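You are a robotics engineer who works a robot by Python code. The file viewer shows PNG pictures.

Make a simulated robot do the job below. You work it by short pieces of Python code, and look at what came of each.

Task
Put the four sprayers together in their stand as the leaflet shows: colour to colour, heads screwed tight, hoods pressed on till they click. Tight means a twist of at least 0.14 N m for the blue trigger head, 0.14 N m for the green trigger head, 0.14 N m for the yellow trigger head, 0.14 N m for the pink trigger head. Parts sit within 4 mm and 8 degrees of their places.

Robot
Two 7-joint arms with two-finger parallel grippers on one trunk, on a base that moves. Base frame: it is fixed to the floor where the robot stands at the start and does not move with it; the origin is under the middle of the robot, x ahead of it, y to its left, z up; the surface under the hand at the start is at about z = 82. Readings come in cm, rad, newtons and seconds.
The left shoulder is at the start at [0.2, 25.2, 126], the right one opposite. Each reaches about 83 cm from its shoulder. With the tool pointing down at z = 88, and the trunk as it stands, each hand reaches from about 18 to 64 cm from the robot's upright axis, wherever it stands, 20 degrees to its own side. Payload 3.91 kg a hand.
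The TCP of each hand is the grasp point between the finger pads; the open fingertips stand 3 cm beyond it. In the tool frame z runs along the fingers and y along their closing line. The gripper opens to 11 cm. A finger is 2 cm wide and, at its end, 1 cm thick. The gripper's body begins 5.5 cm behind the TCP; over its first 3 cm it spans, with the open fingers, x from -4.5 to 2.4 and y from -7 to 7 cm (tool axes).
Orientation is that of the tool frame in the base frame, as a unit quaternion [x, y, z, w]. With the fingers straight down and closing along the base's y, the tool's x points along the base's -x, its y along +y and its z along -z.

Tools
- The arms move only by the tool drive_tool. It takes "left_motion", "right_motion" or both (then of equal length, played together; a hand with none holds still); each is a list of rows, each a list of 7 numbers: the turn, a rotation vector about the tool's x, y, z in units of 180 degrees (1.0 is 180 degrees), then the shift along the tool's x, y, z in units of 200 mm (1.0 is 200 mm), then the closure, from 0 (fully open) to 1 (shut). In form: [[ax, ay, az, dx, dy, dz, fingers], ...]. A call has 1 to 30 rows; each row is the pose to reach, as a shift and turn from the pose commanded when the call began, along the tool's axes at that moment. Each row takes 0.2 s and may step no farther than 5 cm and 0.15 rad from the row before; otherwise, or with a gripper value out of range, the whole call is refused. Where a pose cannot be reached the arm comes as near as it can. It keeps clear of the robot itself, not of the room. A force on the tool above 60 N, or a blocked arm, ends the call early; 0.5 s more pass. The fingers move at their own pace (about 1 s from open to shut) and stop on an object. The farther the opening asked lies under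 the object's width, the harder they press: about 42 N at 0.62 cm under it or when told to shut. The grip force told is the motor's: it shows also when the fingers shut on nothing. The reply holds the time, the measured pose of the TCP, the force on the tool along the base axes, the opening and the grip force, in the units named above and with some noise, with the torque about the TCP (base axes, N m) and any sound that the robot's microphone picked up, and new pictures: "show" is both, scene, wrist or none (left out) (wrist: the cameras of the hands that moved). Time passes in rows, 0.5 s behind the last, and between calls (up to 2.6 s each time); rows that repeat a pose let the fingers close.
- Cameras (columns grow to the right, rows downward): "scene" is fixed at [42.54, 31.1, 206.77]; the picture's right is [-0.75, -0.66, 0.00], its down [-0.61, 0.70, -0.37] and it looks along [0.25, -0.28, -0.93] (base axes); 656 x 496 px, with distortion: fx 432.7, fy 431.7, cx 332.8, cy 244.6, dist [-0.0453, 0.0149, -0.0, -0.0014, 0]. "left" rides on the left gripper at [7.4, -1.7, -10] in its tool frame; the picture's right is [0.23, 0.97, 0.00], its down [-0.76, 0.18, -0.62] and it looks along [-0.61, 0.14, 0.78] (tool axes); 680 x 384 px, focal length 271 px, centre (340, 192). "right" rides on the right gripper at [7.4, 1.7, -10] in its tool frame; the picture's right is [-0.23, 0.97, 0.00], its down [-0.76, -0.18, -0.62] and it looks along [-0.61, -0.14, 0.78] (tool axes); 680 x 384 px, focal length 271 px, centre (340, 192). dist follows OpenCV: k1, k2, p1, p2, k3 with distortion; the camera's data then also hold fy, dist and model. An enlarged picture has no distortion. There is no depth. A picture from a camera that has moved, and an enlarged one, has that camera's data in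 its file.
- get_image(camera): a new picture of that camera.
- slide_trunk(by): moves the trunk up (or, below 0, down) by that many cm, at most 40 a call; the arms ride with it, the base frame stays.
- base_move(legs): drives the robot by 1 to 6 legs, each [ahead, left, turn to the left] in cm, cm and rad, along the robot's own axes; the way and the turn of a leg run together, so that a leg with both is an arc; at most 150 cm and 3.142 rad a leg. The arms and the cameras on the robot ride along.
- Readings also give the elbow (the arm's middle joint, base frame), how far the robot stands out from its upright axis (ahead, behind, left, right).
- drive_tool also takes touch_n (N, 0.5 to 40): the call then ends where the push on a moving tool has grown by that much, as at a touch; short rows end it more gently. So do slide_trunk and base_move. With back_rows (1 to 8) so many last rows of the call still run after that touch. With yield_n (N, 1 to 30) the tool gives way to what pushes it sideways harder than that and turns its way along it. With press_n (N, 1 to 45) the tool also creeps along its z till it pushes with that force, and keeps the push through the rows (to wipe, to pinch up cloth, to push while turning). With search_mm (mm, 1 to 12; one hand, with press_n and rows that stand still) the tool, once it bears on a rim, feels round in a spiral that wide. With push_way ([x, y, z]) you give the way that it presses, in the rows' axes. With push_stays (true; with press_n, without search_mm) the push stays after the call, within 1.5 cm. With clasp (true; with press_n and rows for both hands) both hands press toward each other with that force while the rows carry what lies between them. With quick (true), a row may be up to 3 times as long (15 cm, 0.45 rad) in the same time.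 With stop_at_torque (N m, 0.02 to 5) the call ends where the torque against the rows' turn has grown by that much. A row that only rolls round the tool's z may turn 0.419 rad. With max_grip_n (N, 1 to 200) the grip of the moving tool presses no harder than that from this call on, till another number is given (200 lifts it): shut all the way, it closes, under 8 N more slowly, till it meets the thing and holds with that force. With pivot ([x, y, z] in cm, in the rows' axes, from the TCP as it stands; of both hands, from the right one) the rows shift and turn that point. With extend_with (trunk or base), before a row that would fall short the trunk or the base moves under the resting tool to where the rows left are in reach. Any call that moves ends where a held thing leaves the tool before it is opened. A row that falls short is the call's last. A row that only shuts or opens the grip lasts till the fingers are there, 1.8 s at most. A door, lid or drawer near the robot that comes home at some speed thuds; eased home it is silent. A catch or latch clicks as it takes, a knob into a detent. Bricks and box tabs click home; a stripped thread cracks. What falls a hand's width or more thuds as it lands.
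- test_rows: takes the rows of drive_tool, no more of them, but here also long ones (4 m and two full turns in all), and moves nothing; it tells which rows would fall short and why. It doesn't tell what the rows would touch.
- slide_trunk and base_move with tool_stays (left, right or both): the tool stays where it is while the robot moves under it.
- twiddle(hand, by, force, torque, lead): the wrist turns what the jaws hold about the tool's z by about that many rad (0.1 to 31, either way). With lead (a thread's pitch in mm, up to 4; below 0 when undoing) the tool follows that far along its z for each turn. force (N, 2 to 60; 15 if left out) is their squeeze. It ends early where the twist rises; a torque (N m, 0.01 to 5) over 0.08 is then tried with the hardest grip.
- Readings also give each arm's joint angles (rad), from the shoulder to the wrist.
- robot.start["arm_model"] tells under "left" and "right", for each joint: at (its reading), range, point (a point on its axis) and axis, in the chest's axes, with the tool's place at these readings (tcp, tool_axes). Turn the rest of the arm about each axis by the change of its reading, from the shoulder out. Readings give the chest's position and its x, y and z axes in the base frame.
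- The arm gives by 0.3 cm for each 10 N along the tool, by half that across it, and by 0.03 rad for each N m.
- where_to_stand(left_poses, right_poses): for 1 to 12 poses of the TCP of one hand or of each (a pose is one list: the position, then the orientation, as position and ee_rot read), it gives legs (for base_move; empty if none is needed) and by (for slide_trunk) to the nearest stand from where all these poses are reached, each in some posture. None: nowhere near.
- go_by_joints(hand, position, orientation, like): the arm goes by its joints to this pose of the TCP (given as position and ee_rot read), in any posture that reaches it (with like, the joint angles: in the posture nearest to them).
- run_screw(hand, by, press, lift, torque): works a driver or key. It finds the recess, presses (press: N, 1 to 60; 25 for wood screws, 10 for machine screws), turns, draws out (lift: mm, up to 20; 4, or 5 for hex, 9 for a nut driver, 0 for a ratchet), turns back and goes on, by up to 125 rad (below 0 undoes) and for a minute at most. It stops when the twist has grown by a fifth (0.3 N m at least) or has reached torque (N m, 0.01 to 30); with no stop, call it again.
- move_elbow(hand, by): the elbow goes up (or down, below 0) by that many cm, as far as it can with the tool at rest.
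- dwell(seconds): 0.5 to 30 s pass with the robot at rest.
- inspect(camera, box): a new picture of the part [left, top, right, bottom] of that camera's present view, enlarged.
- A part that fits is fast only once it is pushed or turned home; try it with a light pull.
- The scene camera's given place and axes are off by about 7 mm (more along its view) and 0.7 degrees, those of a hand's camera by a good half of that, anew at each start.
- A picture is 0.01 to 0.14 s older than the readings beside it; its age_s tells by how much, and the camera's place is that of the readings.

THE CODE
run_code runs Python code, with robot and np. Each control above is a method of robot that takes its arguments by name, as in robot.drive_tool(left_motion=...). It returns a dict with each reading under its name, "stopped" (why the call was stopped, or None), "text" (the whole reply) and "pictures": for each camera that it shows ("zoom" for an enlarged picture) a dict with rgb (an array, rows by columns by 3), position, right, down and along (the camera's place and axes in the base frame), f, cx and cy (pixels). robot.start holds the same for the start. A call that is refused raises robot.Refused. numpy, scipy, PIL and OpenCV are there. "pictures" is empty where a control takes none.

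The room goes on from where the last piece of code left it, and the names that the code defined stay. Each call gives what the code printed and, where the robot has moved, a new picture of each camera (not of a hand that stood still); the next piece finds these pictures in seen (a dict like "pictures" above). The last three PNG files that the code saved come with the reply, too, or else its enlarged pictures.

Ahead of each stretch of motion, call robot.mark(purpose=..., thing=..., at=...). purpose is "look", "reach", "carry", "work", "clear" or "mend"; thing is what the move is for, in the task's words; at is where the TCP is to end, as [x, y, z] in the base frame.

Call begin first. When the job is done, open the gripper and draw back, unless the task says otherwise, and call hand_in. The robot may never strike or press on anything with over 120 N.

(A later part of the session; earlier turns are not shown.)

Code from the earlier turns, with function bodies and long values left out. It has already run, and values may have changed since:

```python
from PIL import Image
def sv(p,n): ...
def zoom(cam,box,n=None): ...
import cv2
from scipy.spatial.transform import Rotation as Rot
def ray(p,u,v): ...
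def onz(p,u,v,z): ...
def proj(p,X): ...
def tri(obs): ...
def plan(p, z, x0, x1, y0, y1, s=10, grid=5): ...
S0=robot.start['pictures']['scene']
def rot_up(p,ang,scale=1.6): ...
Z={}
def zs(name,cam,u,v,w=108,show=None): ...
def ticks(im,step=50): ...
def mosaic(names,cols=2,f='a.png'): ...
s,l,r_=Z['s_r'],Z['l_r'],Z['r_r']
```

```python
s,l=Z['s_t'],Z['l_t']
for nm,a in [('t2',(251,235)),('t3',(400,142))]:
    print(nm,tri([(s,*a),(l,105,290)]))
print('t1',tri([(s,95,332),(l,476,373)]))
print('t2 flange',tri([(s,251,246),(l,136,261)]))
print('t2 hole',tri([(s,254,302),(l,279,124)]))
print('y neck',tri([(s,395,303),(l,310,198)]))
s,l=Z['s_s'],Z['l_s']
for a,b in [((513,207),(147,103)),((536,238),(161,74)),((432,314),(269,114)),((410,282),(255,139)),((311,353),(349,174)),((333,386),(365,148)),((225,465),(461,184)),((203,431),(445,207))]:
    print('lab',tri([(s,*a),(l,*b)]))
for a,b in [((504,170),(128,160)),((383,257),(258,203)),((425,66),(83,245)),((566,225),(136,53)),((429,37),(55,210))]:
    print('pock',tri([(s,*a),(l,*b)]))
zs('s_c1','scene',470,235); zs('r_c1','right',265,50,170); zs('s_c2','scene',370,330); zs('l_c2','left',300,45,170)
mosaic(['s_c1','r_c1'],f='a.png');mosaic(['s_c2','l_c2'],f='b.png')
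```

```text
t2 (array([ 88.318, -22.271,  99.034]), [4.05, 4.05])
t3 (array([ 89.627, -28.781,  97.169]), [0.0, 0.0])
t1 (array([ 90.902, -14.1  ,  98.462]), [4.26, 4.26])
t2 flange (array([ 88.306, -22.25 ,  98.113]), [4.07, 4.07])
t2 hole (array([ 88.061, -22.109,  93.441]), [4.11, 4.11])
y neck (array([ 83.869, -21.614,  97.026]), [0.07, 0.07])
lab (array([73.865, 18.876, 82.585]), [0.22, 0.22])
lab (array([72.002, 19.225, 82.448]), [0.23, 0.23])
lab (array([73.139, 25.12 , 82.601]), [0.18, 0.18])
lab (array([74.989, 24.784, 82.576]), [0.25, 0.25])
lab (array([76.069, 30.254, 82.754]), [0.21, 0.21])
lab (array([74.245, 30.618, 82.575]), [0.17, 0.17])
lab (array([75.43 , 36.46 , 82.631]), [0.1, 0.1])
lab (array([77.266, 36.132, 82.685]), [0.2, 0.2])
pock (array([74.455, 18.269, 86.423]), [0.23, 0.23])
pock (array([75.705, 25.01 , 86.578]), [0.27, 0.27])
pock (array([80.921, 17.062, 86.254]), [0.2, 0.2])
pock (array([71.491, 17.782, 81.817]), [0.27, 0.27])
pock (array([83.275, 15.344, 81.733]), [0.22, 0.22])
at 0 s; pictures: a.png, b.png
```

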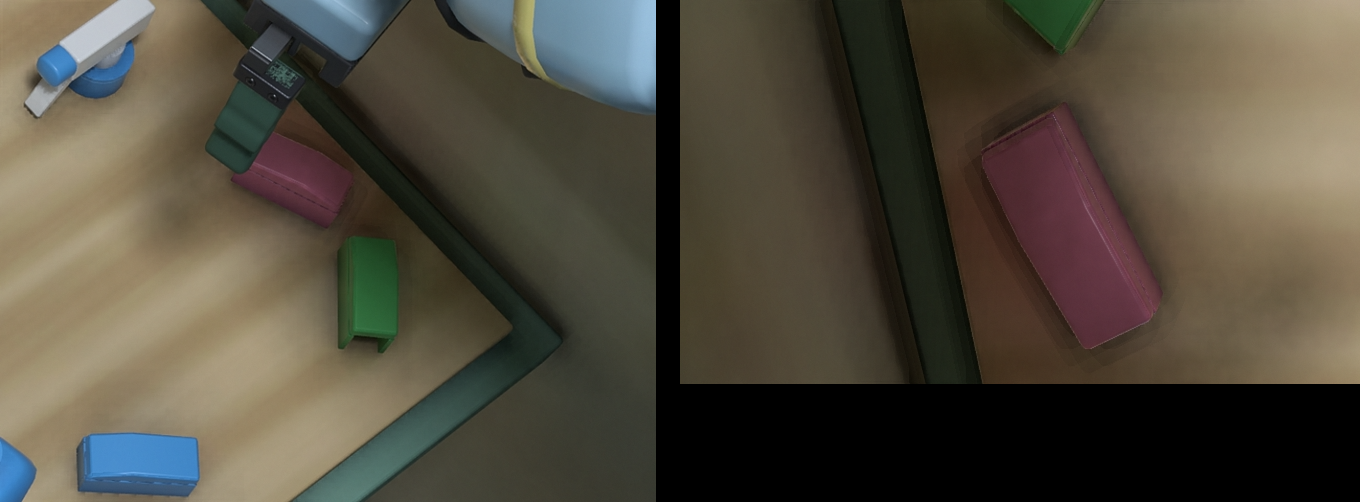

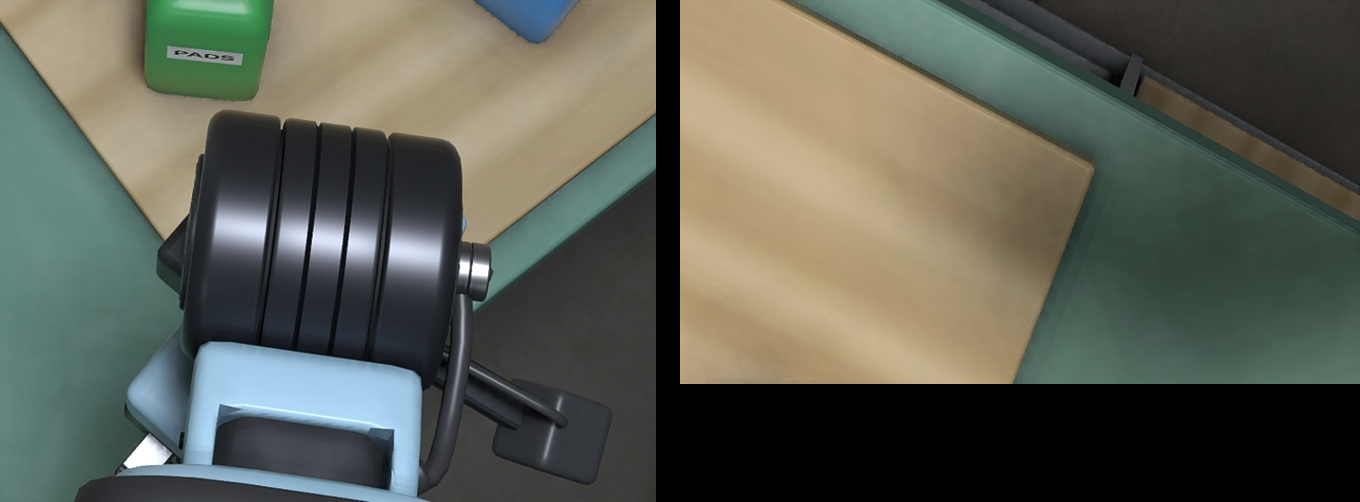

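```python
TH=-0.203
def T(p):
    c,s=np.cos(TH),np.sin(TH); p=np.array(p,float); q=p.copy(); q[0]=c*p[0]+s*p[1]; q[1]=-s*p[0]+c*p[1]; return q
def B(q):
    c,s=np.cos(TH),np.sin(TH); q=np.array(q,float); p=q.copy(); p[0]=c*q[0]-s*q[1]; p[1]=s*q[0]+c*q[1]; return p
p=zoom('scene',[330,250,656,496])
for uv in [(219,112),(270,170),(320,226)]: print('wall floor',T(onz(p,*uv,0)))
for uv in [(190,495),(508,253),(386,119),(90,312)]: print('table',T(onz(S0,*uv,82)))
print('board corner',T(tri([(Z['s_c1'],512,325)]*1+[(Z['s_c1'],512,325)])[0]) if 0 else T(onz(Z['s_c1'],512,325,82.3)), T(onz(Z['l_c2'],413,163,82.3)))
for uv in [(553,215),(350,433),(510,340),(520,400)]:
    print('body',uv,[onz(p,*uv,z) for z in (70,85,100,115)])
for i in range(4):
    r=robot.get_image(camera='left'); print(r['pictures']['left']['position'],r['pictures']['left']['along'],r.keys() if i==0 else '', r.get('time'))
print(r['text'])
s=Z['s_t']
for z in (88,89,90,91): print(z,onz(s,398,211,z))
for z in (95,96): print(z,onz(s,400,152,z))
print(tri([(s,400,152),(Z['l_t'],136,261)]),tri([(s,398,211),(Z['l_t'],279,124)]))
zoom('left',[130,80,330,230],'a.png');zoom('left',[400,140,600,290],'b.png')
```

```text
wall floor [ 44.196 -34.624   0.   ]
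wall floor [ 25.993 -34.784   0.   ]
wall floor [  9.174 -35.076   0.   ]
table [42.323 79.39  82.   ]
table [ 40.591 -33.154  82.   ]
table [102.73  -35.294  82.   ]
table [101.617  79.051  82.   ]
board corner [ 43.35  -32.497  82.3  ] [43.424 22.776 82.3  ]
body (553, 215) [array([-11.07 , -39.237,  70.   ]), array([ -5.19 , -31.523,  85.   ]), array([  0.689, -23.809, 100.   ]), array([  6.569, -16.095, 115.   ])]
body (350, 433) [array([-3.741,  8.191, 70.   ]), array([ 1.335, 10.704, 85.   ]), array([  6.41 ,  13.216, 100.   ]), array([ 11.486,  15.729, 115.   ])]
body (510, 340) [array([-14.977, -18.291,  70.   ]), array([ -8.669, -12.874,  85.   ]), array([ -2.361,  -7.457, 100.   ]), array([  3.947,  -2.04 , 115.   ])]
body (520, 400) [array([-20.083, -11.953,  70.   ]), array([-13.215,  -7.231,  85.   ]), array([ -6.347,  -2.509, 100.   ]), array([  0.521,   2.212, 115.   ])]
[ 39.46  15.06 125.38] [ 0.608  0.138 -0.782] dict_keys(['stopped', 'text', 'taken', 'pictures']) None
[ 39.46  15.06 125.38] [ 0.608  0.138 -0.782]  None
[ 39.46  15.06 125.38] [ 0.608  0.138 -0.782]  None
[ 39.46  15.06 125.38] [ 0.608  0.138 -0.782]  None
taken
88 [ 90.802 -30.417  88.   ]
89 [ 90.395 -29.899  89.   ]
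90 [ 89.989 -29.381  90.   ]
91 [ 89.583 -28.863  91.   ]
95 [ 90.165 -29.513  95.   ]
96 [ 89.739 -28.971  96.   ]
(array([ 89.705, -28.89 ,  96.109]), [0.02, 0.02]) (array([ 89.616, -28.916,  90.909]), [0.01, 0.01])
at 0 s; pictures: a.png, b.png
```

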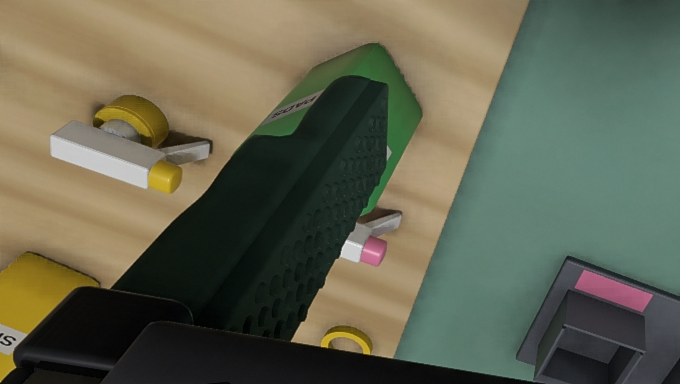

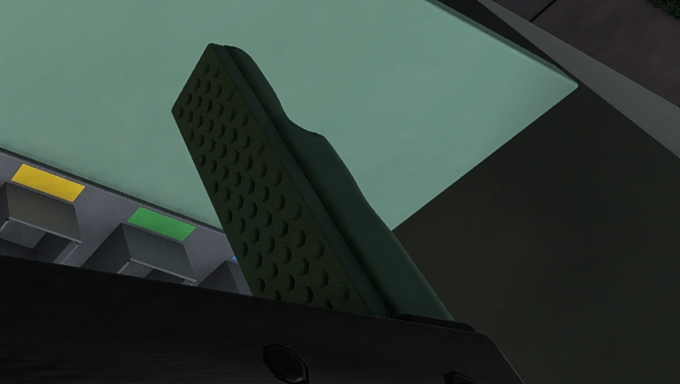

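```python
def pose(r,h): return np.array(r[h+'_position'],float),Rot.from_quat(r[h+'_ee_rot']).as_matrix()
def cam_in_tool(p,P,R):
    q=dict(p); q['position']=R.T@(np.array(p['position'])-P)
    for k in ('right','down','along'): q[k]=R.T@np.array(p[k])
    return q
for h in ('left','right'):
    P,R=pose(robot.start,h); q=cam_in_tool(robot.start['pictures'][h],P,R)
    print(h,[q[k] for k in ('position','right','down','along')])
zs('lfL','left',235,130,113);zs('lfR','left',455,180,113);zs('rfL','right',228,180,113);zs('rfR','right',460,135,113)
ims=[]
for n,h,sg in [('lfL','left',-1),('lfR','left',1),('rfL','right',-1),('rfR','right',1)]:
    P,R=pose(robot.start,h); im=(255*(Z[n]['rgb']/255.)**0.6).astype(np.uint8)
    for x in (-1,1):
        for yy in (5.5,6.5):
            u=proj(Z[n],P+R@np.array([x,sg*yy,3]))[0]; cv2.circle(im,(int(round(u[0])),int(round(u[1]))),2,(255,0,0),-1); print(n,x,yy,u)
    ims.append(im)
mosaic(ims)
```

```text
left [array([  7.36 ,  -1.64 , -10.045]), array([0.226, 0.974, 0.003]), array([-0.762,  0.179, -0.622]), array([-0.606,  0.138,  0.783])]
right [array([ 7.42,  1.57, -9.89]), array([-0.227,  0.974,  0.001]), array([-0.762, -0.177, -0.623]), array([-0.606, -0.142,  0.783])]
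lfL -1 5.5 [351.451 295.803]
lfL -1 6.5 [237.883 273.529]
lfL 1 5.5 [350.32  89.93]
lfL 1 6.5 [226.464  63.513]
lfR -1 5.5 [160.892 217.613]
lfR -1 6.5 [252.548 235.589]
lfR 1 5.5 [250.19   50.265]
lfR 1 6.5 [348.345  71.2  ]
rfL -1 5.5 [514.323 228.477]
rfL -1 6.5 [421.76  246.387]
rfL 1 5.5 [424.819  60.19 ]
rfL 1 6.5 [325.681  81.116]
rfR -1 5.5 [259.26  278.503]
rfR -1 6.5 [374.789 256.15 ]
rfR 1 5.5 [261.999  70.735]
rfR 1 6.5 [388.103  44.117]
at 0 s; pictures: a.png
```

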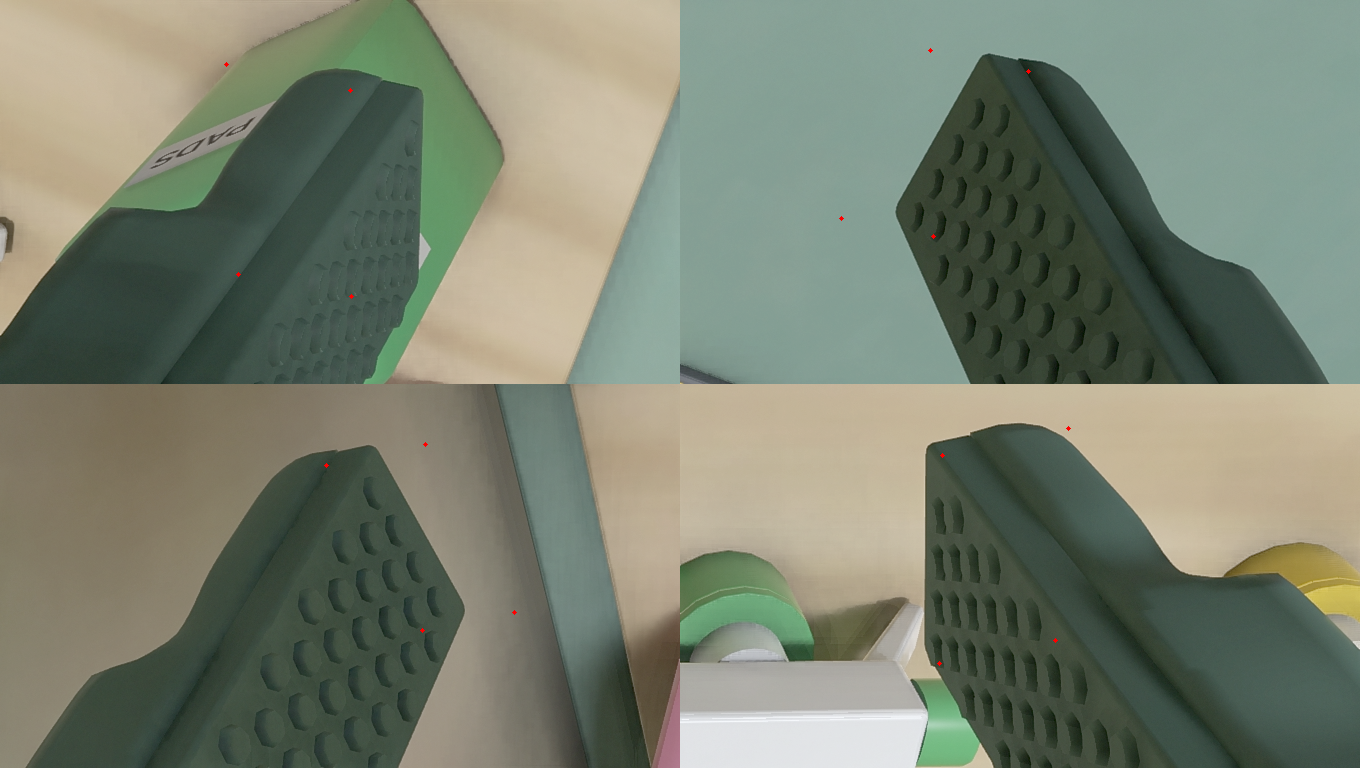

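```python
def Rtool(yaw,tilt=0.0):
    # yaw: heading (base) in which the camera looks (0: camera on robot side, closing along y). tilt>0: wrist leans to the camera side
    R0=np.array([[-1,0,0],[0,1,0],[0,0,-1.]])
    return Rot.from_euler('z',yaw).as_matrix()@Rot.from_euler('y',-tilt).as_matrix()@R0
def q(R): return [float(x) for x in Rot.from_matrix(R).as_quat()]
print(Rtool(0,0.3))
for z in (85.5,100,108):
  for x in (60,63,66,70,75):
    r=robot.where_to_stand(left_poses=[[x,25,z]+q(Rtool(0))])
    print(z,x,r['text'].replace('\n',' | '))
```

```text
[[-0.955  0.     0.296]
 [ 0.     1.     0.   ]
 [-0.296  0.    -0.955]]
85.5 60 legs: [[7.5, 0.0, 0.0]] | by: -10.0
85.5 63 legs: [[7.5, 0.0, 0.0]] | by: -10.0
85.5 66 legs: [[7.5, 0.0, 0.0]] | by: -20.0
85.5 70 legs: [[15.0, 0.0, 0.0]] | by: -10.0
85.5 75 legs: [[15.0, 0.0, 0.0]] | by: -30.0
100 60 legs: [[7.5, 0.0, 0.0]] | by: -10.0
100 63 legs: [[7.5, 0.0, 0.0]] | by: -10.0
100 66 legs: [[15.0, 0.0, 0.0]] | by: 0.0
100 70 legs: [[15.0, 0.0, 0.0]] | by: -10.0
100 75 legs: [[15.0, 0.0, 0.0], [0.0, 0.0, -0.262]] | by: -10.0
108 60 legs: [[7.5, 0.0, 0.0]] | by: -10.0
108 63 legs: [[7.5, 0.0, 0.0]] | by: -10.0
108 66 legs: [[15.0, 0.0, 0.0]] | by: 0.0
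108 70 legs: [[15.0, 0.0, 0.0]] | by: -10.0
108 75 legs: [[15.0, 0.0, 0.0], [0.0, 0.0, -0.262]] | by: -10.0
at 0 s; pictures: scene
```

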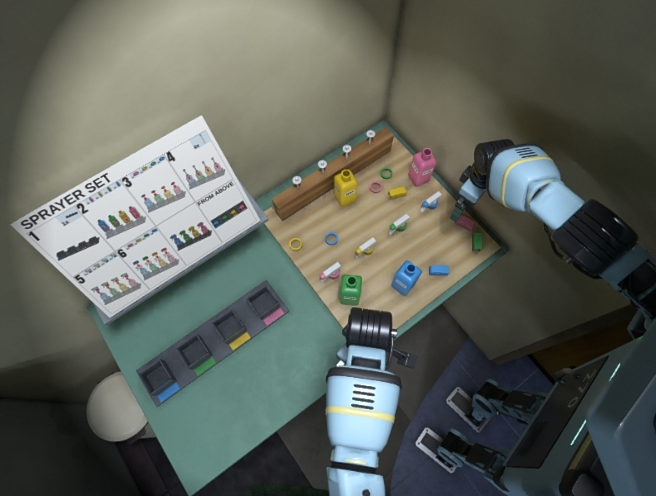

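```python
last=robot.start
def row_to(P0,R0,P,R,g):
    return list(Rot.from_matrix(R0.T@R).as_rotvec()/np.pi)+list(R0.T@(P-P0)/20.)+[g]
def test(h,P,R,r=None):
    P0,R0=pose(r or last,h)
    rows=[[float(v) for v in row_to(P0,R0,np.array(P,float),R,0)]]
    return robot.test_rows(**{h+'_motion':rows})['text']
for z,tilt in [(85.5,0),(85.5,0.17),(99,0),(99,0.35),(112,0.35)]:
  for x in (58,61,64,67,70):
    print(z,tilt,x,test('left',[x,25,z],Rtool(0,tilt)).replace('\n',' | ')[:260])
```

```text
85.5 0 58 every row is in reach
85.5 0 61 left hand would fall short: row 1 (row 1: joint 7 at its end (1 is at the shoulder); short by 0.4 cm and 0.0 rad; the last pose is in reach with the trunk moved by -5.0 cm; with extend_with the robot looks for a place from which the rows are in reach)
85.5 0 64 left hand would fall short: row 1 (row 1: joint 7 at its end (1 is at the shoulder); short by 4.3 cm and 0.0 rad; the last pose is in reach with the trunk moved by -10.0 cm; with extend_with the robot looks for a place from which the rows are in reach)
85.5 0 67 left hand would fall short: row 1 (row 1: joint 7 at its end (1 is at the shoulder); short by 8.0 cm and 0.0 rad; the last pose is in reach with the trunk moved by -20.0 cm; with extend_with the robot looks for a place from which the rows are in reach)
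85.5 0 70 left hand would fall short: row 1 (row 1: joint 7 at its end (1 is at the shoulder); short by 11.6 cm and 0.0 rad; the last pose is in reach with the trunk moved by -15.0 cm; with extend_with the robot looks for a place from which the rows are in reach)
85.5 0.17 58 every row is in reach
85.5 0.17 61 every row is in reach
85.5 0.17 64 every row is in reach
85.5 0.17 67 left hand would fall short: row 1 (row 1: joint 7 at its end (1 is at the shoulder); short by 4.2 cm and 0.017 rad; the last pose is in reach with the trunk moved by -10.0 cm; with extend_with the robot looks for a place from which the rows are in reach)
85.5 0.17 70 left hand would fall short: row 1 (row 1: joint 7 at its end (1 is at the shoulder); short by 8.2 cm and 0.035 rad; the last pose is in reach with the trunk moved by -20.0 cm; with extend_with the robot looks for a place from which the rows are in reach)
99 0 58 every row is in reach
99 0 61 every row is in reach
99 0 64 every row is in reach
99 0 67 left hand would fall short: row 1 (row 1: joint 7 at its end (1 is at the shoulder); short by 3.9 cm and 0.0 rad; the last pose is in reach with the trunk moved by -5.0 cm; with extend_with the robot looks for a place from which the rows are in reach)
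99 0 70 left hand would fall short: row 1 (row 1: joint 7 at its end (1 is at the shoulder); short by 7.4 cm and 0.0 rad; the last pose is in reach with the trunk moved by -10.0 cm; with extend_with the robot looks for a place from which the rows are in reach)
99 0.35 58 every row is in reach
99 0.35 61 every row is in reach
99 0.35 64 every row is in reach
99 0.35 67 every row is in reach
99 0.35 70 every row is in reach
112 0.35 58 every row is in reach
112 0.35 61 every row is in reach
112 0.35 64 every row is in reach
112 0.35 67 every row is in reach
112 0.35 70 every row is in reach
at 0 s; pictures: scene
```

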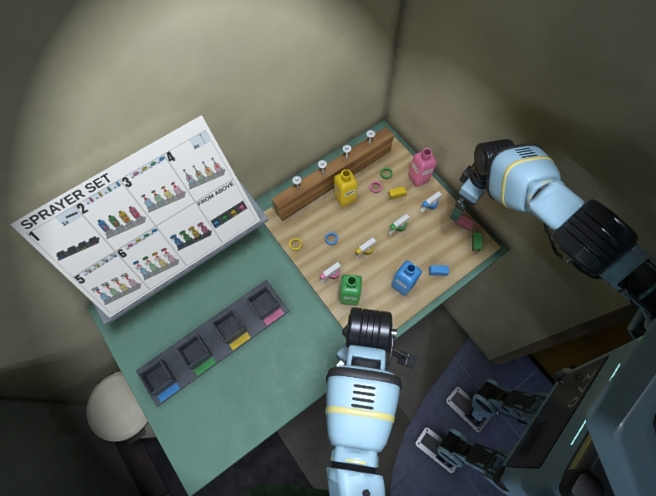

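```python
from scipy.optimize import least_squares
AM=robot.start['arm_model']
def fk(h,qv,full=False):
    m=AM[h]; Rr=np.eye(3); t=np.zeros(3); pts=[]; axs=[]
    for i in range(7):
        p=np.array(m['point'][i]); a=np.array(m['axis'][i]); a=a/np.linalg.norm(a)
        pts.append(Rr@p+t); axs.append(Rr@a)
        Ri=Rot.from_rotvec(a*(qv[i]-m['at'][i])).as_matrix()
        t=t+Rr@(p-Ri@p); Rr=Rr@Ri
    P=Rr@np.array(m['tcp'])+t; R=Rr@np.array(m['tool_axes']).T
    return (P,R,np.array(pts),np.array(axs)) if full else (P,R)
CH0=np.array(robot.start['chest position']); CA0=np.array(robot.start['chest axes']).T
def chest_for(a,l,hd=TH):
    Rz=Rot.from_euler('z',hd).as_matrix(); b=B([a,l,0]); return b+Rz@CH0, Rz@CA0
def ik_step(h,qv,P,R,ch):
    C,A=ch; Pc=A.T@(np.array(P)-C); Rc=A.T@R; qv=np.array(qv,float); rg=np.array(AM[h]['range'])
    for it in range(60):
        p,r,pts,axs=fk(h,qv,True)
        e=np.r_[(Pc-p)/30,Rot.from_matrix(Rc@r.T).as_rotvec()]
        if np.linalg.norm(e)<1e-4: break
        J=np.r_[np.cross(axs,p-pts).T/30,axs.T]
        w=np.ones(7)
        for k in range(3):
            Jw=J*w; dq=w*(Jw.T@np.linalg.solve(Jw@Jw.T+1e-3*np.eye(6),e))
            bad=((qv+dq<rg[:,0])|(qv+dq>rg[:,1]))&(w>0)
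            if not bad.any(): break
            w[bad]=0
        n=np.abs(dq).max()
        qv=np.clip(qv+dq*min(1,0.2/max(n,1e-9)),rg[:,0],rg[:,1])
    p,r,pts,axs=fk(h,qv,True)
    return qv,np.linalg.norm(Pc-p),C+pts@A.T
def ik_path(h,qv,P,R,ch,n=12):
    C,A=ch; p,r=fk(h,qv); p=C+A@p; r=A@r; rv=Rot.from_matrix(R@r.T).as_rotvec()
    for s in np.linspace(0,1,n+1)[1:]:
        qv,e,pts=ik_step(h,qv,p+(np.array(P)-p)*s,Rot.from_rotvec(rv*s).as_matrix()@r,ch)
    return qv,e,pts
for h in ('left','right'):
    p,r=fk(h,robot.start[h+'_joint angles']); print(CH0+CA0@p)
ch=chest_for(24,10)
def show(h,a,l,z,yaw,tilt,ch,q0=None):
    qv,e,pts=ik_path(h,q0 if q0 is not None else last[h+'_joint angles'],B([a,l,z]),Rtool(TH+yaw,tilt),ch)
    print(h,(a,l,z,yaw,tilt),qv.round(2),'err %.1f'%e,'elbow',T(pts[3]).round(0),'wrist',T(pts[5]).round(0)); return qv
for yaw in (-0.8,-0.4,0,0.5,1.0):
    show('left',59.7,14.9,93.5,yaw,0,ch)
for yaw in (-0.4,0,0.5): show('left',82.6,17.9,85.5,yaw,0.1,ch)
for yaw in (-1.57,-1.0,-0.5,0): show('right',77.7,-27.9,93.5,yaw,0.35,ch)
for yaw in (-0.5,0,0.5): show('right',85,-20.3,85.5,yaw,0.1,ch)
```

```text
[ 46.908  16.755 115.332]
[ 50.679 -31.923 107.814]
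left (59.7, 14.9, 93.5, -0.8, 0) [ 1.73  0.3  -2.03  1.86 -1.67  1.13 -2.37] err 0.0 elbow [ 57.  43. 126.] wrist [ 60.  15. 112.]
left (59.7, 14.9, 93.5, -0.4, 0) [ 1.74  0.3  -2.05  1.86 -1.66  1.11 -1.97] err 0.0 elbow [ 57.  42. 126.] wrist [ 60.  15. 112.]
left (59.7, 14.9, 93.5, 0, 0) [ 1.76  0.29 -2.06  1.86 -1.65  1.1  -1.56] err 0.0 elbow [ 57.  42. 127.] wrist [ 60.  15. 112.]
left (59.7, 14.9, 93.5, 0.5, 0) [ 1.77  0.28 -2.09  1.86 -1.64  1.08 -1.06] err 0.0 elbow [ 57.  42. 127.] wrist [ 60.  15. 112.]
left (59.7, 14.9, 93.5, 1.0, 0) [ 1.8   0.27 -2.11  1.86 -1.62  1.05 -0.56] err 0.0 elbow [ 57.  42. 128.] wrist [ 60.  15. 112.]
left (82.6, 17.9, 85.5, -0.4, 0.1) [ 1.43  0.01 -1.93  0.61 -1.45  1.05 -2.91] err 0.0 elbow [ 56.  33. 116.] wrist [ 81.  19. 104.]
left (82.6, 17.9, 85.5, 0, 0.1) [ 1.44 -0.01 -1.97  0.6  -1.45  1.06 -2.49] err 0.0 elbow [ 56.  32. 117.] wrist [ 81.  18. 104.]
left (82.6, 17.9, 85.5, 0.5, 0.1) [ 1.44 -0.06 -2.01  0.53 -1.43  1.1  -2.  ] err 0.0 elbow [ 56.  30. 116.] wrist [ 81.  17. 104.]
right (77.7, -27.9, 93.5, -1.57, 0.35) [ 1.74 -0.39  2.17  1.23 -2.18 -0.84  1.02] err 0.0 elbow [ 56.  -5. 126.] wrist [ 78. -21. 111.]
right (77.7, -27.9, 93.5, -1.0, 0.35) [ 1.87 -0.36  2.37  1.42 -2.01 -0.55  0.21] err 0.0 elbow [ 56.  -6. 130.] wrist [ 74. -22. 111.]
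right (77.7, -27.9, 93.5, -0.5, 0.35) [ 1.99 -0.22  2.56  1.5  -1.78 -0.42 -0.66] err 0.0 elbow [ 56. -10. 133.] wrist [ 72. -25. 111.]
right (77.7, -27.9, 93.5, 0, 0.35) [ 1.99 -0.14  2.57  1.51 -1.59 -0.57 -1.38] err 0.0 elbow [ 57. -12. 134.] wrist [ 71. -28. 111.]
right (85, -20.3, 85.5, -0.5, 0.1) [ 1.54 -0.12  2.38  0.58 -2.27 -0.92  0.19] err 0.0 elbow [ 57. -13. 119.] wrist [ 83. -19. 104.]
right (85, -20.3, 85.5, 0, 0.1) [ 1.57 -0.09  2.49  0.6  -2.31 -0.89 -0.35] err 0.0 elbow [ 57. -14. 120.] wrist [ 83. -20. 104.]
right (85, -20.3, 85.5, 0.5, 0.1) [ 1.56 -0.06  2.53  0.55 -2.32 -0.93 -0.86] err 0.0 elbow [ 57. -15. 119.] wrist [ 83. -21. 104.]
at 0 s; pictures: none, as the robot has not moved
```

```python
def camR(p): 
    M=np.array([p['right'],p['down'],p['along']],float).T
    U,_,Vt=np.linalg.svd(M); return U@Vt
CAL={'scene':np.zeros(6),'left':np.zeros(6),'right':np.zeros(6)}
def fix(p,cam,d=None):
    d=CAL[cam] if d is None else d
    Rc=camR(p); o=dict(p); o['position']=np.array(p['position'])+Rc@d[:3]
    R2=Rc@Rot.from_rotvec(d[3:]).as_matrix(); o['right'],o['down'],o['along']=R2[:,0],R2[:,1],R2[:,2]
    return o
MOUNT={}
for h,sg in (('left',1),('right',-1)):
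    a=np.radians(13.1)*sg; b=np.arcsin(0.6228)
    rt=np.array([np.sin(a),np.cos(a),0]); al=np.array([-np.sin(b)*np.cos(a),np.sin(b)*np.sin(a),np.cos(b)])
    MOUNT[h]=[np.array([7.41,-1.72*sg,-9.98]),np.array([rt,np.cross(al,rt),al]).T]
    print(MOUNT[h][1].T)
def tcp_of(p,h):
    m,Rm=MOUNT[h]; R=camR(p)@Rm.T; return np.array(p['position'])-R@m,R
for h in ('left','right'): print(tcp_of(robot.start['pictures'][h],h))
for n in Z: Z[n]['cam']={'s':'scene','l':'left','r':'right'}[n[0]]
OBS=[] # (landmark,picture,u,v)
def ob(lm,*a):
    for n,u,v in a: OBS.append((lm,Z[n],u,v))
ob('bb_top',('s_bb',302,207),('l_bb',150,211))
for k,(a,b) in enumerate([((214,274),(458,251)),((274,319),(426,118)),((268,331),(470,108)),((209,287),(498,235))]): ob('bbl%d'%k,('s_bb',*a),('l_bb',*b))
ob('gring',('s_r',292,177),('l_r',70,317),('r_r',273,338)); ob('pring',('s_r',228,261),('l_r',220,333),('r_r',412,306))
for k,(a,b) in enumerate([((42,53),(485,44)),((51,92),(483,85)),((229,151),(650,82)),((224,116),(657,43))]): ob('gh%d'%k,('l_r',*a),('r_r',*b))
for k,(a,b) in enumerate([((628,311),(72,48)),((612,290),(75,91)),((530,345),(239,89)),((550,367),(240,47))]): ob('bh%d'%k,('s_r',*a),('r_r',*b))
ob('t3f',('s_t',400,152),('l_t',136,261)); ob('t3h',('s_t',398,211),('l_t',279,124)); ob('yb_top',('s_t',395,303),('l_t',310,198))
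for k,(a,b) in enumerate([((513,207),(147,103)),((536,238),(161,74)),((432,314),(269,114)),((410,282),(255,139)),((311,353),(349,174)),((333,386),(365,148)),((225,465),(461,184)),((203,431),(445,207))]): ob('lab%d'%k,('s_s',*a),('l_s',*b))
FOBS=[] # (picture, sx, sy, halfwidth, u, v)
for n,sy,nr,fr in [('lfL',-1,(423,89),(419,285)),('lfR',1,(308,53),(215,211)),('rfL',-1,(373,61),(465,224)),('rfR',1,(247,60),(248,278))]:
    FOBS+= [(Z[n],1,sy,5.5,*nr),(Z[n],-1,sy,5.5,*fr)]
LM={}
PAD=np.array([1.0,3.0,0.0])
def BA(verbose=True,extra=None):
    global PAD
    names=sorted(set(o[0] for o in OBS))
    X0=[LM[n] if n in LM else tri([(fix(p,p['cam']),u,v) for m,p,u,v in OBS if m==n])[0] for n in names]
    x0=np.r_[CAL['scene'],CAL['left'],CAL['right'],PAD,np.ravel(X0)]
    def res(x,parts=False):
        c={'scene':x[:6],'left':x[6:12],'right':x[12:18]}; pad=x[18:21]; X=dict(zip(names,x[21:].reshape(-1,3)))
        r=[x[:3]/0.6,x[3:6]/0.009,x[6:9]/0.35,x[9:12]/0.005,x[12:15]/0.35,x[15:18]/0.005,(pad-[1,3,0])/[0.05,0.05,0.05]]
        cache={}; e=[]
        for m,p,u,v in OBS:
            if id(p) not in cache: cache[id(p)]=fix(p,p['cam'],c[p['cam']])
            e.append((proj(cache[id(p)],X[m])[0]-[u,v])/p.get('sig',1.5))
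        f=[]
        for p,sx,sy,hw,u,v in FOBS:
            P,R=tcp_of(p,p['cam'])
            f.append((proj(fix(p,p['cam'],c[p['cam']]),P+R@np.array([sx*pad[0],sy*(hw+pad[2]),pad[1]]))[0]-[u,v])/2.0)
        if parts: return np.array(e),np.array(f),X
        return np.concatenate(r+e+f)
    s=least_squares(res,x0,loss='soft_l1',f_scale=2,x_scale='jac')
    x=s.x; CAL.update(scene=x[:6],left=x[6:12],right=x[12:18]); PAD=x[18:21]
    e,f,X=res(x,True); LM.update(X)
    sd=np.sqrt(np.diag(np.linalg.inv(s.jac.T@s.jac)))
    if verbose:
        for i,k in enumerate(('scene','left','right')): print(k,CAL[k][:3],np.degrees(CAL[k][3:]),'sd',sd[6*i:6*i+3],np.degrees(sd[6*i+3:6*i+6]))
        print('pad',PAD,'rms',e.std(),f.std())
        for (m,p,u,v),ee in zip(OBS,e):
            if np.abs(ee).max()>2.5: print('  big',m,p['cam'],ee)
    return e,f
e,f=BA(); print(f)
for k,v in LM.items(): print(k,v,T(v))
```

```text
[[ 0.227  0.974  0.   ]
 [-0.762  0.177 -0.623]
 [-0.607  0.141  0.782]]
[[-0.227  0.974  0.   ]
 [-0.762 -0.177 -0.623]
 [-0.607 -0.141  0.782]]
(array([ 46.886,  16.745, 115.406]), array([[-1.   ,  0.001,  0.001],
       [ 0.001,  1.   , -0.003],
       [-0.001, -0.003, -1.   ]]))
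(array([ 50.632, -31.923, 107.747]), array([[-1.   ,  0.   , -0.001],
       [ 0.   ,  1.   , -0.001],
       [ 0.001, -0.001, -1.   ]]))
scene [ 0.266 -0.139  0.24 ] [-0.092 -0.095  0.243] sd [0.411 0.511 0.328] [0.222 0.218 0.15 ]
left [-0.581  0.168 -0.134] [ 0.122  0.098 -0.221] sd [0.061 0.062 0.129] [0.186 0.197 0.083]
right [ 0.214 -0.112  0.525] [-0.166 -0.25  -0.161] sd [0.08  0.068 0.125] [0.228 0.271 0.122]
pad [0.968 2.995 0.017] rms 0.2881190190441296 1.0912237785368744
[[ 0.404 -0.308]
 [-0.515  0.775]
 [-0.621 -0.792]
 [ 0.603  0.477]
 [-0.231 -0.794]
 [ 0.328  1.323]
 [ 0.632  1.533]
 [-0.729 -3.254]]
bb_top [ 51.465 -10.607  97.727] [52.546 -0.014 97.727]
bbl0 [53.038 -7.547 91.934] [53.47   3.301 91.934]
bbl1 [49.671 -7.725 91.719] [50.208  2.448 91.719]
bbl2 [49.677 -7.71  89.774] [50.212  2.463 89.774]
bbl3 [53.02  -7.508 90.026] [53.445  3.336 90.026]
bh0 [ 59.572 -39.319  88.585] [ 66.276 -26.501  88.585]
bh1 [ 60.875 -39.6    88.953] [ 67.608 -26.514  88.953]
bh2 [ 62.256 -34.625  88.46 ] [ 67.958 -21.362  88.46 ]
bh3 [ 60.724 -34.239  88.502] [ 66.38  -21.293  88.502]
gh0 [ 62.481 -26.84   88.298] [ 66.609 -13.692  88.298]
gh1 [ 63.882 -27.056  88.454] [ 68.025 -13.621  88.454]
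gh2 [ 64.941 -21.895  88.419] [68.022 -8.353 88.419]
gh3 [ 63.59  -21.655  88.303] [66.65  -8.391 88.303]
gring [ 78.948 -37.022  83.535] [ 84.79  -20.345  83.535]
lab0 [73.986 18.629 82.541] [68.711 33.162 82.541]
lab1 [72.143 18.978 82.358] [66.836 33.133 82.358]
lab2 [73.348 24.899 82.38 ] [66.822 39.176 82.38 ]
lab3 [75.183 24.551 82.398] [68.69  39.204 82.398]
lab4 [76.308 30.053 82.503] [68.682 44.82  82.503]
lab5 [74.496 30.432 82.279] [66.831 44.826 82.279]
lab6 [75.708 36.322 82.289] [66.831 50.84  82.289]
lab7 [77.539 35.967 82.387] [68.695 50.861 82.387]
pring [ 78.287 -30.651  83.557] [ 82.859 -14.238  83.557]
t3f [ 89.161 -28.515  96.791] [93.079 -9.954 96.791]
t3h [ 89.019 -28.525  91.717] [92.942 -9.992 91.717]
yb_top [ 83.39  -21.324  97.702] [85.977 -4.073 97.702]
at 0 s; pictures: none, as the robot has not moved
```

```python
from scipy.ndimage import map_coordinates, gaussian_filter
def circ(c,r,R=None,n=48,a0=0,a1=2*np.pi):
    t=np.linspace(a0,a1,n,endpoint=False); R=np.eye(3) if R is None else R
    X=np.array(c)+r*(np.outer(np.cos(t),R[:,0])+np.outer(np.sin(t),R[:,1])); Tn=-np.outer(np.sin(t),R[:,0])+np.outer(np.cos(t),R[:,1])
    return np.c_[X,Tn]
def seg(a,b,n=10,m=0.08):
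    a,b=np.array(a,float),np.array(b,float); t=np.linspace(m,1-m,n)[:,None]
    return np.c_[a+(b-a)*t,np.tile((b-a)/np.linalg.norm(b-a),(n,1))]
def poly(P,n=10,m=0.1): return np.vstack([seg(P[i],P[(i+1)%len(P)],n,m) for i in range(len(P))])
def FX(p): return fix(p,p['cam'])
def smooth(p):
    if '_s' not in p: p['_s']=np.stack([gaussian_filter(255*(p['rgb'][...,c]/255.)**0.7,1.0) for c in range(3)],-1)
    return p['_s']
def edges(p,E,rng,thr=2.0,mask=None):
    c=FX(p); U=proj(c,E[:,:3]); t=proj(c,E[:,:3]+0.01*E[:,3:6])-U; t/=np.linalg.norm(t,axis=1)[:,None]+1e-12
    N=np.c_[-t[:,1],t[:,0]]; s=np.arange(-rng-1,rng+1.01,0.5); im=smooth(p)
    prof=0
    for o in (-1.5,0,1.5):
        pts=U[:,None,:]+s[None,:,None]*N[:,None,:]+o*t[:,None,:]
        prof=prof+np.stack([map_coordinates(im[...,k],[pts[...,1],pts[...,0]],order=1,mode='nearest') for k in range(3)],-1)/3
    g=np.linalg.norm(prof[:,2:]-prof[:,:-2],axis=-1); ss=s[1:-1]
    pk=np.zeros_like(g); pk[:,1:-1]=np.where((g[:,1:-1]>=g[:,2:])&(g[:,1:-1]>=g[:,:-2]),g[:,1:-1],0)
    k=np.clip(np.argmax(pk*np.exp(-0.5*(ss/(rng*0.9))**2),1),1,len(ss)-2); i=np.arange(len(k))
    a,b,cc=g[i,k-1],g[i,k],g[i,k+1]; d=ss[k]+0.5*np.clip(0.5*(a-cc)/(a-2*b+cc-1e-9),-1,1)
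    H,W=im.shape[:2]; ok=(pk[i,k]>thr)&(U[:,0]>3)&(U[:,0]<W-4)&(U[:,1]>3)&(U[:,1]<H-4)
    if mask is not None: ok&=mask(p,E,U)
    return U+d[:,None]*N,N,ok
def fit(model,x0,pics,sig,rngs=(14,9,5,3,3),mask=None,thr=2.0,quiet=False):
    x0=np.array(x0,float); x=x0.copy(); sig=np.array(sig,float)
    for rng in rngs:
        D=[edges(p,model(x,p),rng,thr,mask) for p in pics]; C=[FX(p) for p in pics]
        def res(y):
            return np.concatenate([(np.sum((proj(c,model(y,p)[:,:3])-Q)*N,1))[ok] for p,c,(Q,N,ok) in zip(pics,C,D)]+[(y-x0)/sig])
        s=least_squares(res,x,loss='cauchy',f_scale=max(0.6,rng/4),x_scale=np.minimum(sig,0.1)); x=s.x
    r=res(x)[:-len(x)]
    if not quiet: print('  fit n=%d inl=%d med=%.2f'%(len(r),(np.abs(r)<1).sum(),np.median(np.abs(r))),x)
    return x
def over(p,E,col=(255,0,0),gamma=0.7,im=None):
    if im is None: im=np.ascontiguousarray((255*(p['rgb']/255.)**gamma).astype(np.uint8))
    for u in proj(FX(p),E[:,:3]):
        if np.all(np.abs(u)<5000): cv2.circle(im,(int(round(u[0]*8)),int(round(u[1]*8))),7,col,-1,cv2.LINE_AA,3)
    return im
CUR={k:dict(v,cam=k) for k,v in robot.start['pictures'].items()}
def look(cam,X,w=None,name=None):
    # enlarged picture of the present view round the point X
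    full=dict(robot.get_image(camera=cam)['pictures'][cam],cam=cam); CUR[cam]=full
    u,v=proj(FX(full),X)[0]
    p=zs('_',cam,u,v,w or (108 if cam=='scene' else 170)); p['cam']=cam
    if name: Z[name]=p
    return p
def Rz(a): return Rot.from_euler('z',a).as_matrix()
BO=dict(ro=1.45,ri=1.08,hw=2.8,lw=1.72,l0=-7.85,l1=-5.9)
def m_bottle(x,p,d=BO,lab=True):
    c=np.array(x[:3]); E=[circ(c,d['ro']),circ(c,d['ri'])]
    if lab:
      for k in range(4):
        R=Rz(x[3]+k*np.pi/2); n=R[:,0]; v=np.array(p['position'])-c0_; 
        if (Rz(yaw0_+k*np.pi/2)[:,0]@v-d['hw'])/np.linalg.norm(v)>0.12:
            E.append(poly([c+R@np.array([d['hw'],s*d['lw'],z]) for s,z in [(-1,d['l0']),(1,d['l0']),(1,d['l1']),(-1,d['l1'])]]))
    return np.vstack(E)
c0_=LM['bb_top']; yaw0_=-0.055
f=lambda x,p:m_bottle(x,p,dict(ro=x[4],ri=x[5],hw=x[6],lw=x[7],l0=x[8],l1=x[9]))
pics=[Z['s_bb'],Z['l_bb'],Z['r_bb']]
x=fit(f,list(c0_)+[yaw0_,1.45,1.08,2.9,1.72,-7.85,-5.9],pics,[.5,.5,.5,.1]+[.3]*6)
mosaic([over(p,f(x,p)) for p in pics])
```

```text
Traceback (most recent call last):
  File "code19", line 64, in <module>
    x=fit(f,list(c0_)+[yaw0_,1.45,1.08,2.9,1.72,-7.85,-5.9],pics,[.5,.5,.5,.1]+[.3]*6)
  File "code19", line 34, in fit
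    s=least_squares(res,x,loss='cauchy',f_scale=max(0.6,rng/4),x_scale=np.minimum(sig,0.1)); x=s.x
  File "code19", line 33, in res
    return np.concatenate([(np.sum((proj(c,model(y,p)[:,:3])-Q)*N,1))[ok] for p,c,(Q,N,ok) in zip(pics,C,D)]+[(y-x0)/sig])
                                    ~~~~~~~~~~~~~~~~~~~~~~~~^~
ValueError: operands could not be broadcast together with shapes (136,2) (176,2)
at 0 s; pictures: none, as the robot has not moved
```

```python
def mk_bottle(c0,yaw0,lab=True,free=False):
    def m(x,p):
        d=dict(zip(BO,x[4:])) if free else BO
        c=np.array(x[:3]); E=[circ(c,d['ro']),circ(c,d['ri'])]
        for k in range(4 if lab else 0):
            R=Rz(x[3]+k*np.pi/2); v=np.array(p['position'])-c0
            if (Rz(yaw0+k*np.pi/2)[:,0]@v-2.9)/np.linalg.norm(v)>0.15:
                E.append(poly([c+R@np.array([d['hw'],s*d['lw'],z]) for s,z in [(-1,d['l0']),(1,d['l0']),(1,d['l1']),(-1,d['l1'])]]))
        return np.vstack(E)
    return m
f=mk_bottle(LM['bb_top'],0.055,free=True)
x=fit(f,list(LM['bb_top'])+[0.055,1.45,1.08,2.9,1.72,-7.85,-5.9],pics,[.5,.5,.5,.1]+[.3]*6)
mosaic([over(p,f(x,p)) for p in pics])
zs('s_gb','scene',345,280)['cam']='scene'; sv(Z['s_gb'],'b.png')
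```

```text
fit n=407 inl=334 med=0.43 [ 51.431 -10.475  97.888   0.023   1.377   1.039   2.843   1.713  -8.031  -6.004]
at 0 s; pictures: a.png, b.png
```

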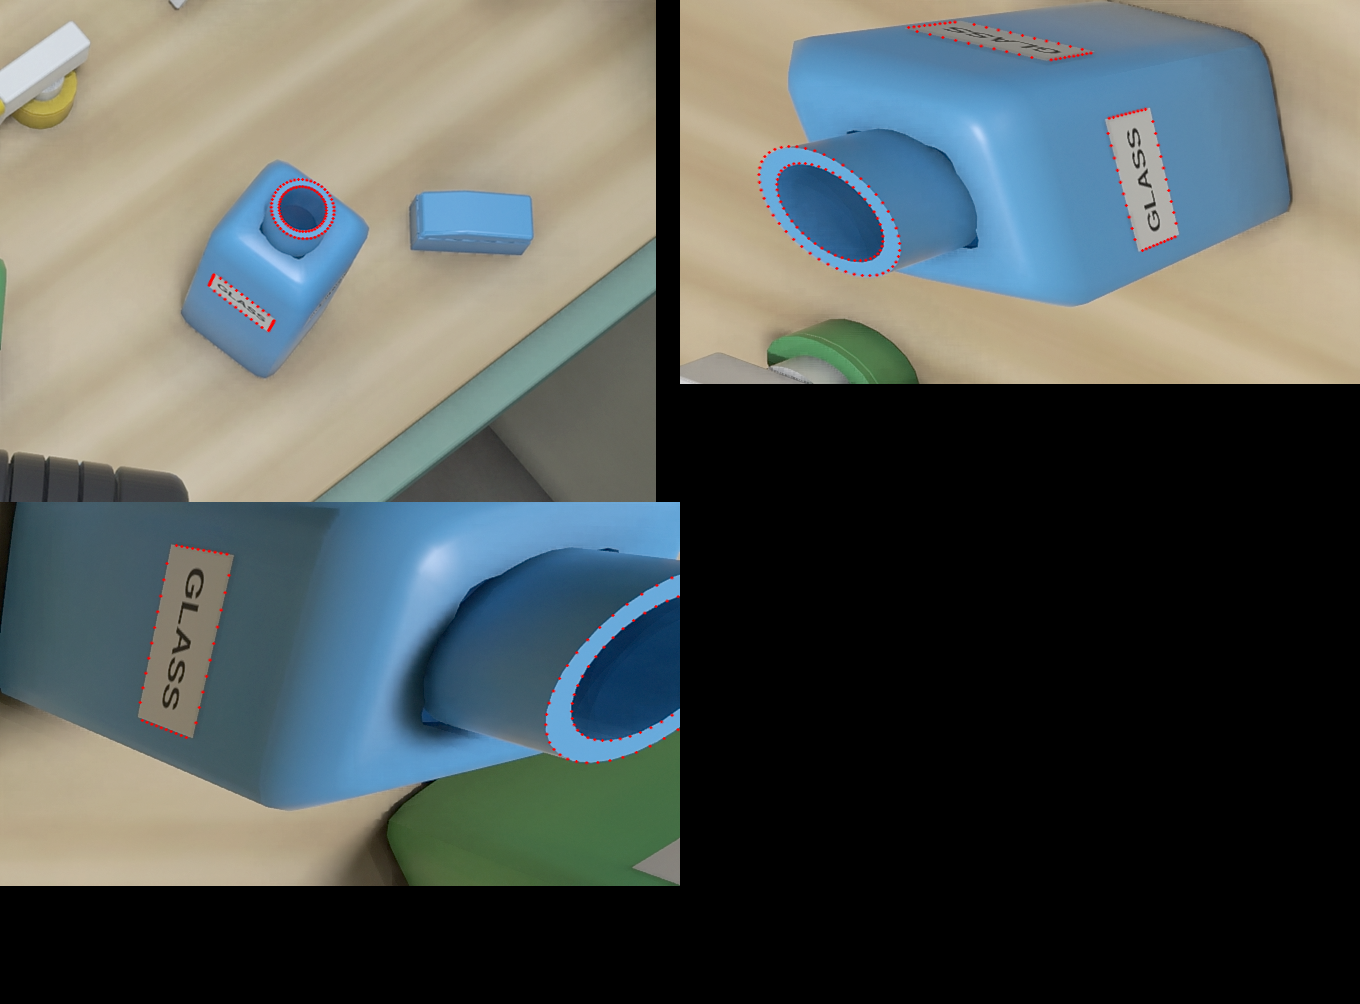

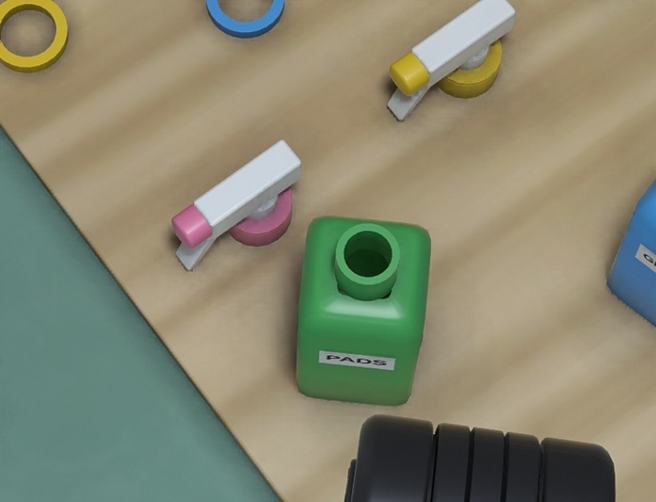

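```python
BO=dict(ro=1.38,ri=1.04,hw=2.84,lw=1.71,l0=-8.03,l1=-6.0)
BOT={'blue':x[:4].copy()}
def yaw_from(p,a,b,z):
    A,Bq=onz(FX(p),*a,z),onz(FX(p),*b,z); y=np.arctan2(*(Bq-A)[[1,0]]); return (y+np.pi/4)%(np.pi/2)-np.pi/4
ims=[]
for nm,p,n,a,b,more in [('green',Z['s_gb'],(368,255),(319,350),(395,358),[]),('pink',Z['s_r'],(541,49),(515,176),(574,150),[Z['r_r']]),('yellow',Z['s_r'],(49,181),(41,302),(102,279),[Z['l_t']])]:
    c=onz(FX(p),*n,97.85); y=yaw_from(p,a,b,91.85); m=mk_bottle(c,y)
    x=fit(m,list(c)+[y],[p]+more,[.5,.5,.1,.1]); BOT[nm]=x; ims.append(over(p,m(x,p)))
for k,v in BOT.items(): print(k,v,T(v[:3]),'yaw in table',v[3]-TH)
mosaic(ims)
zs('s_s2','scene',185,365)['cam']='scene'
im=plan(FX(Z['s_s']),86.3,70,88,12,40,s=40,grid=1); Image.fromarray(im).save('b.png')
```

```text
fit n=136 inl=136 med=0.14 [60.994  2.681 98.538  0.619]
  fit n=202 inl=202 med=0.18 [ 69.91  -42.691  98.141  -0.418]
  fit n=259 inl=240 med=0.16 [ 83.409 -21.347  97.684  -0.382]
blue [ 51.431 -10.475  97.888   0.023] [52.487  0.109 97.888] yaw in table 0.2260577939541123
green [60.994  2.681 98.538  0.619] [59.201 14.923 98.538] yaw in table 0.8218212390945641
pink [ 69.91  -42.691  98.141  -0.418] [ 77.082 -27.72   98.141] yaw in table -0.21468400232965312
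yellow [ 83.409 -21.347  97.684  -0.382] [86.    -4.092 97.684] yaw in table -0.17903547206596115
at 0 s; pictures: a.png, b.png
```

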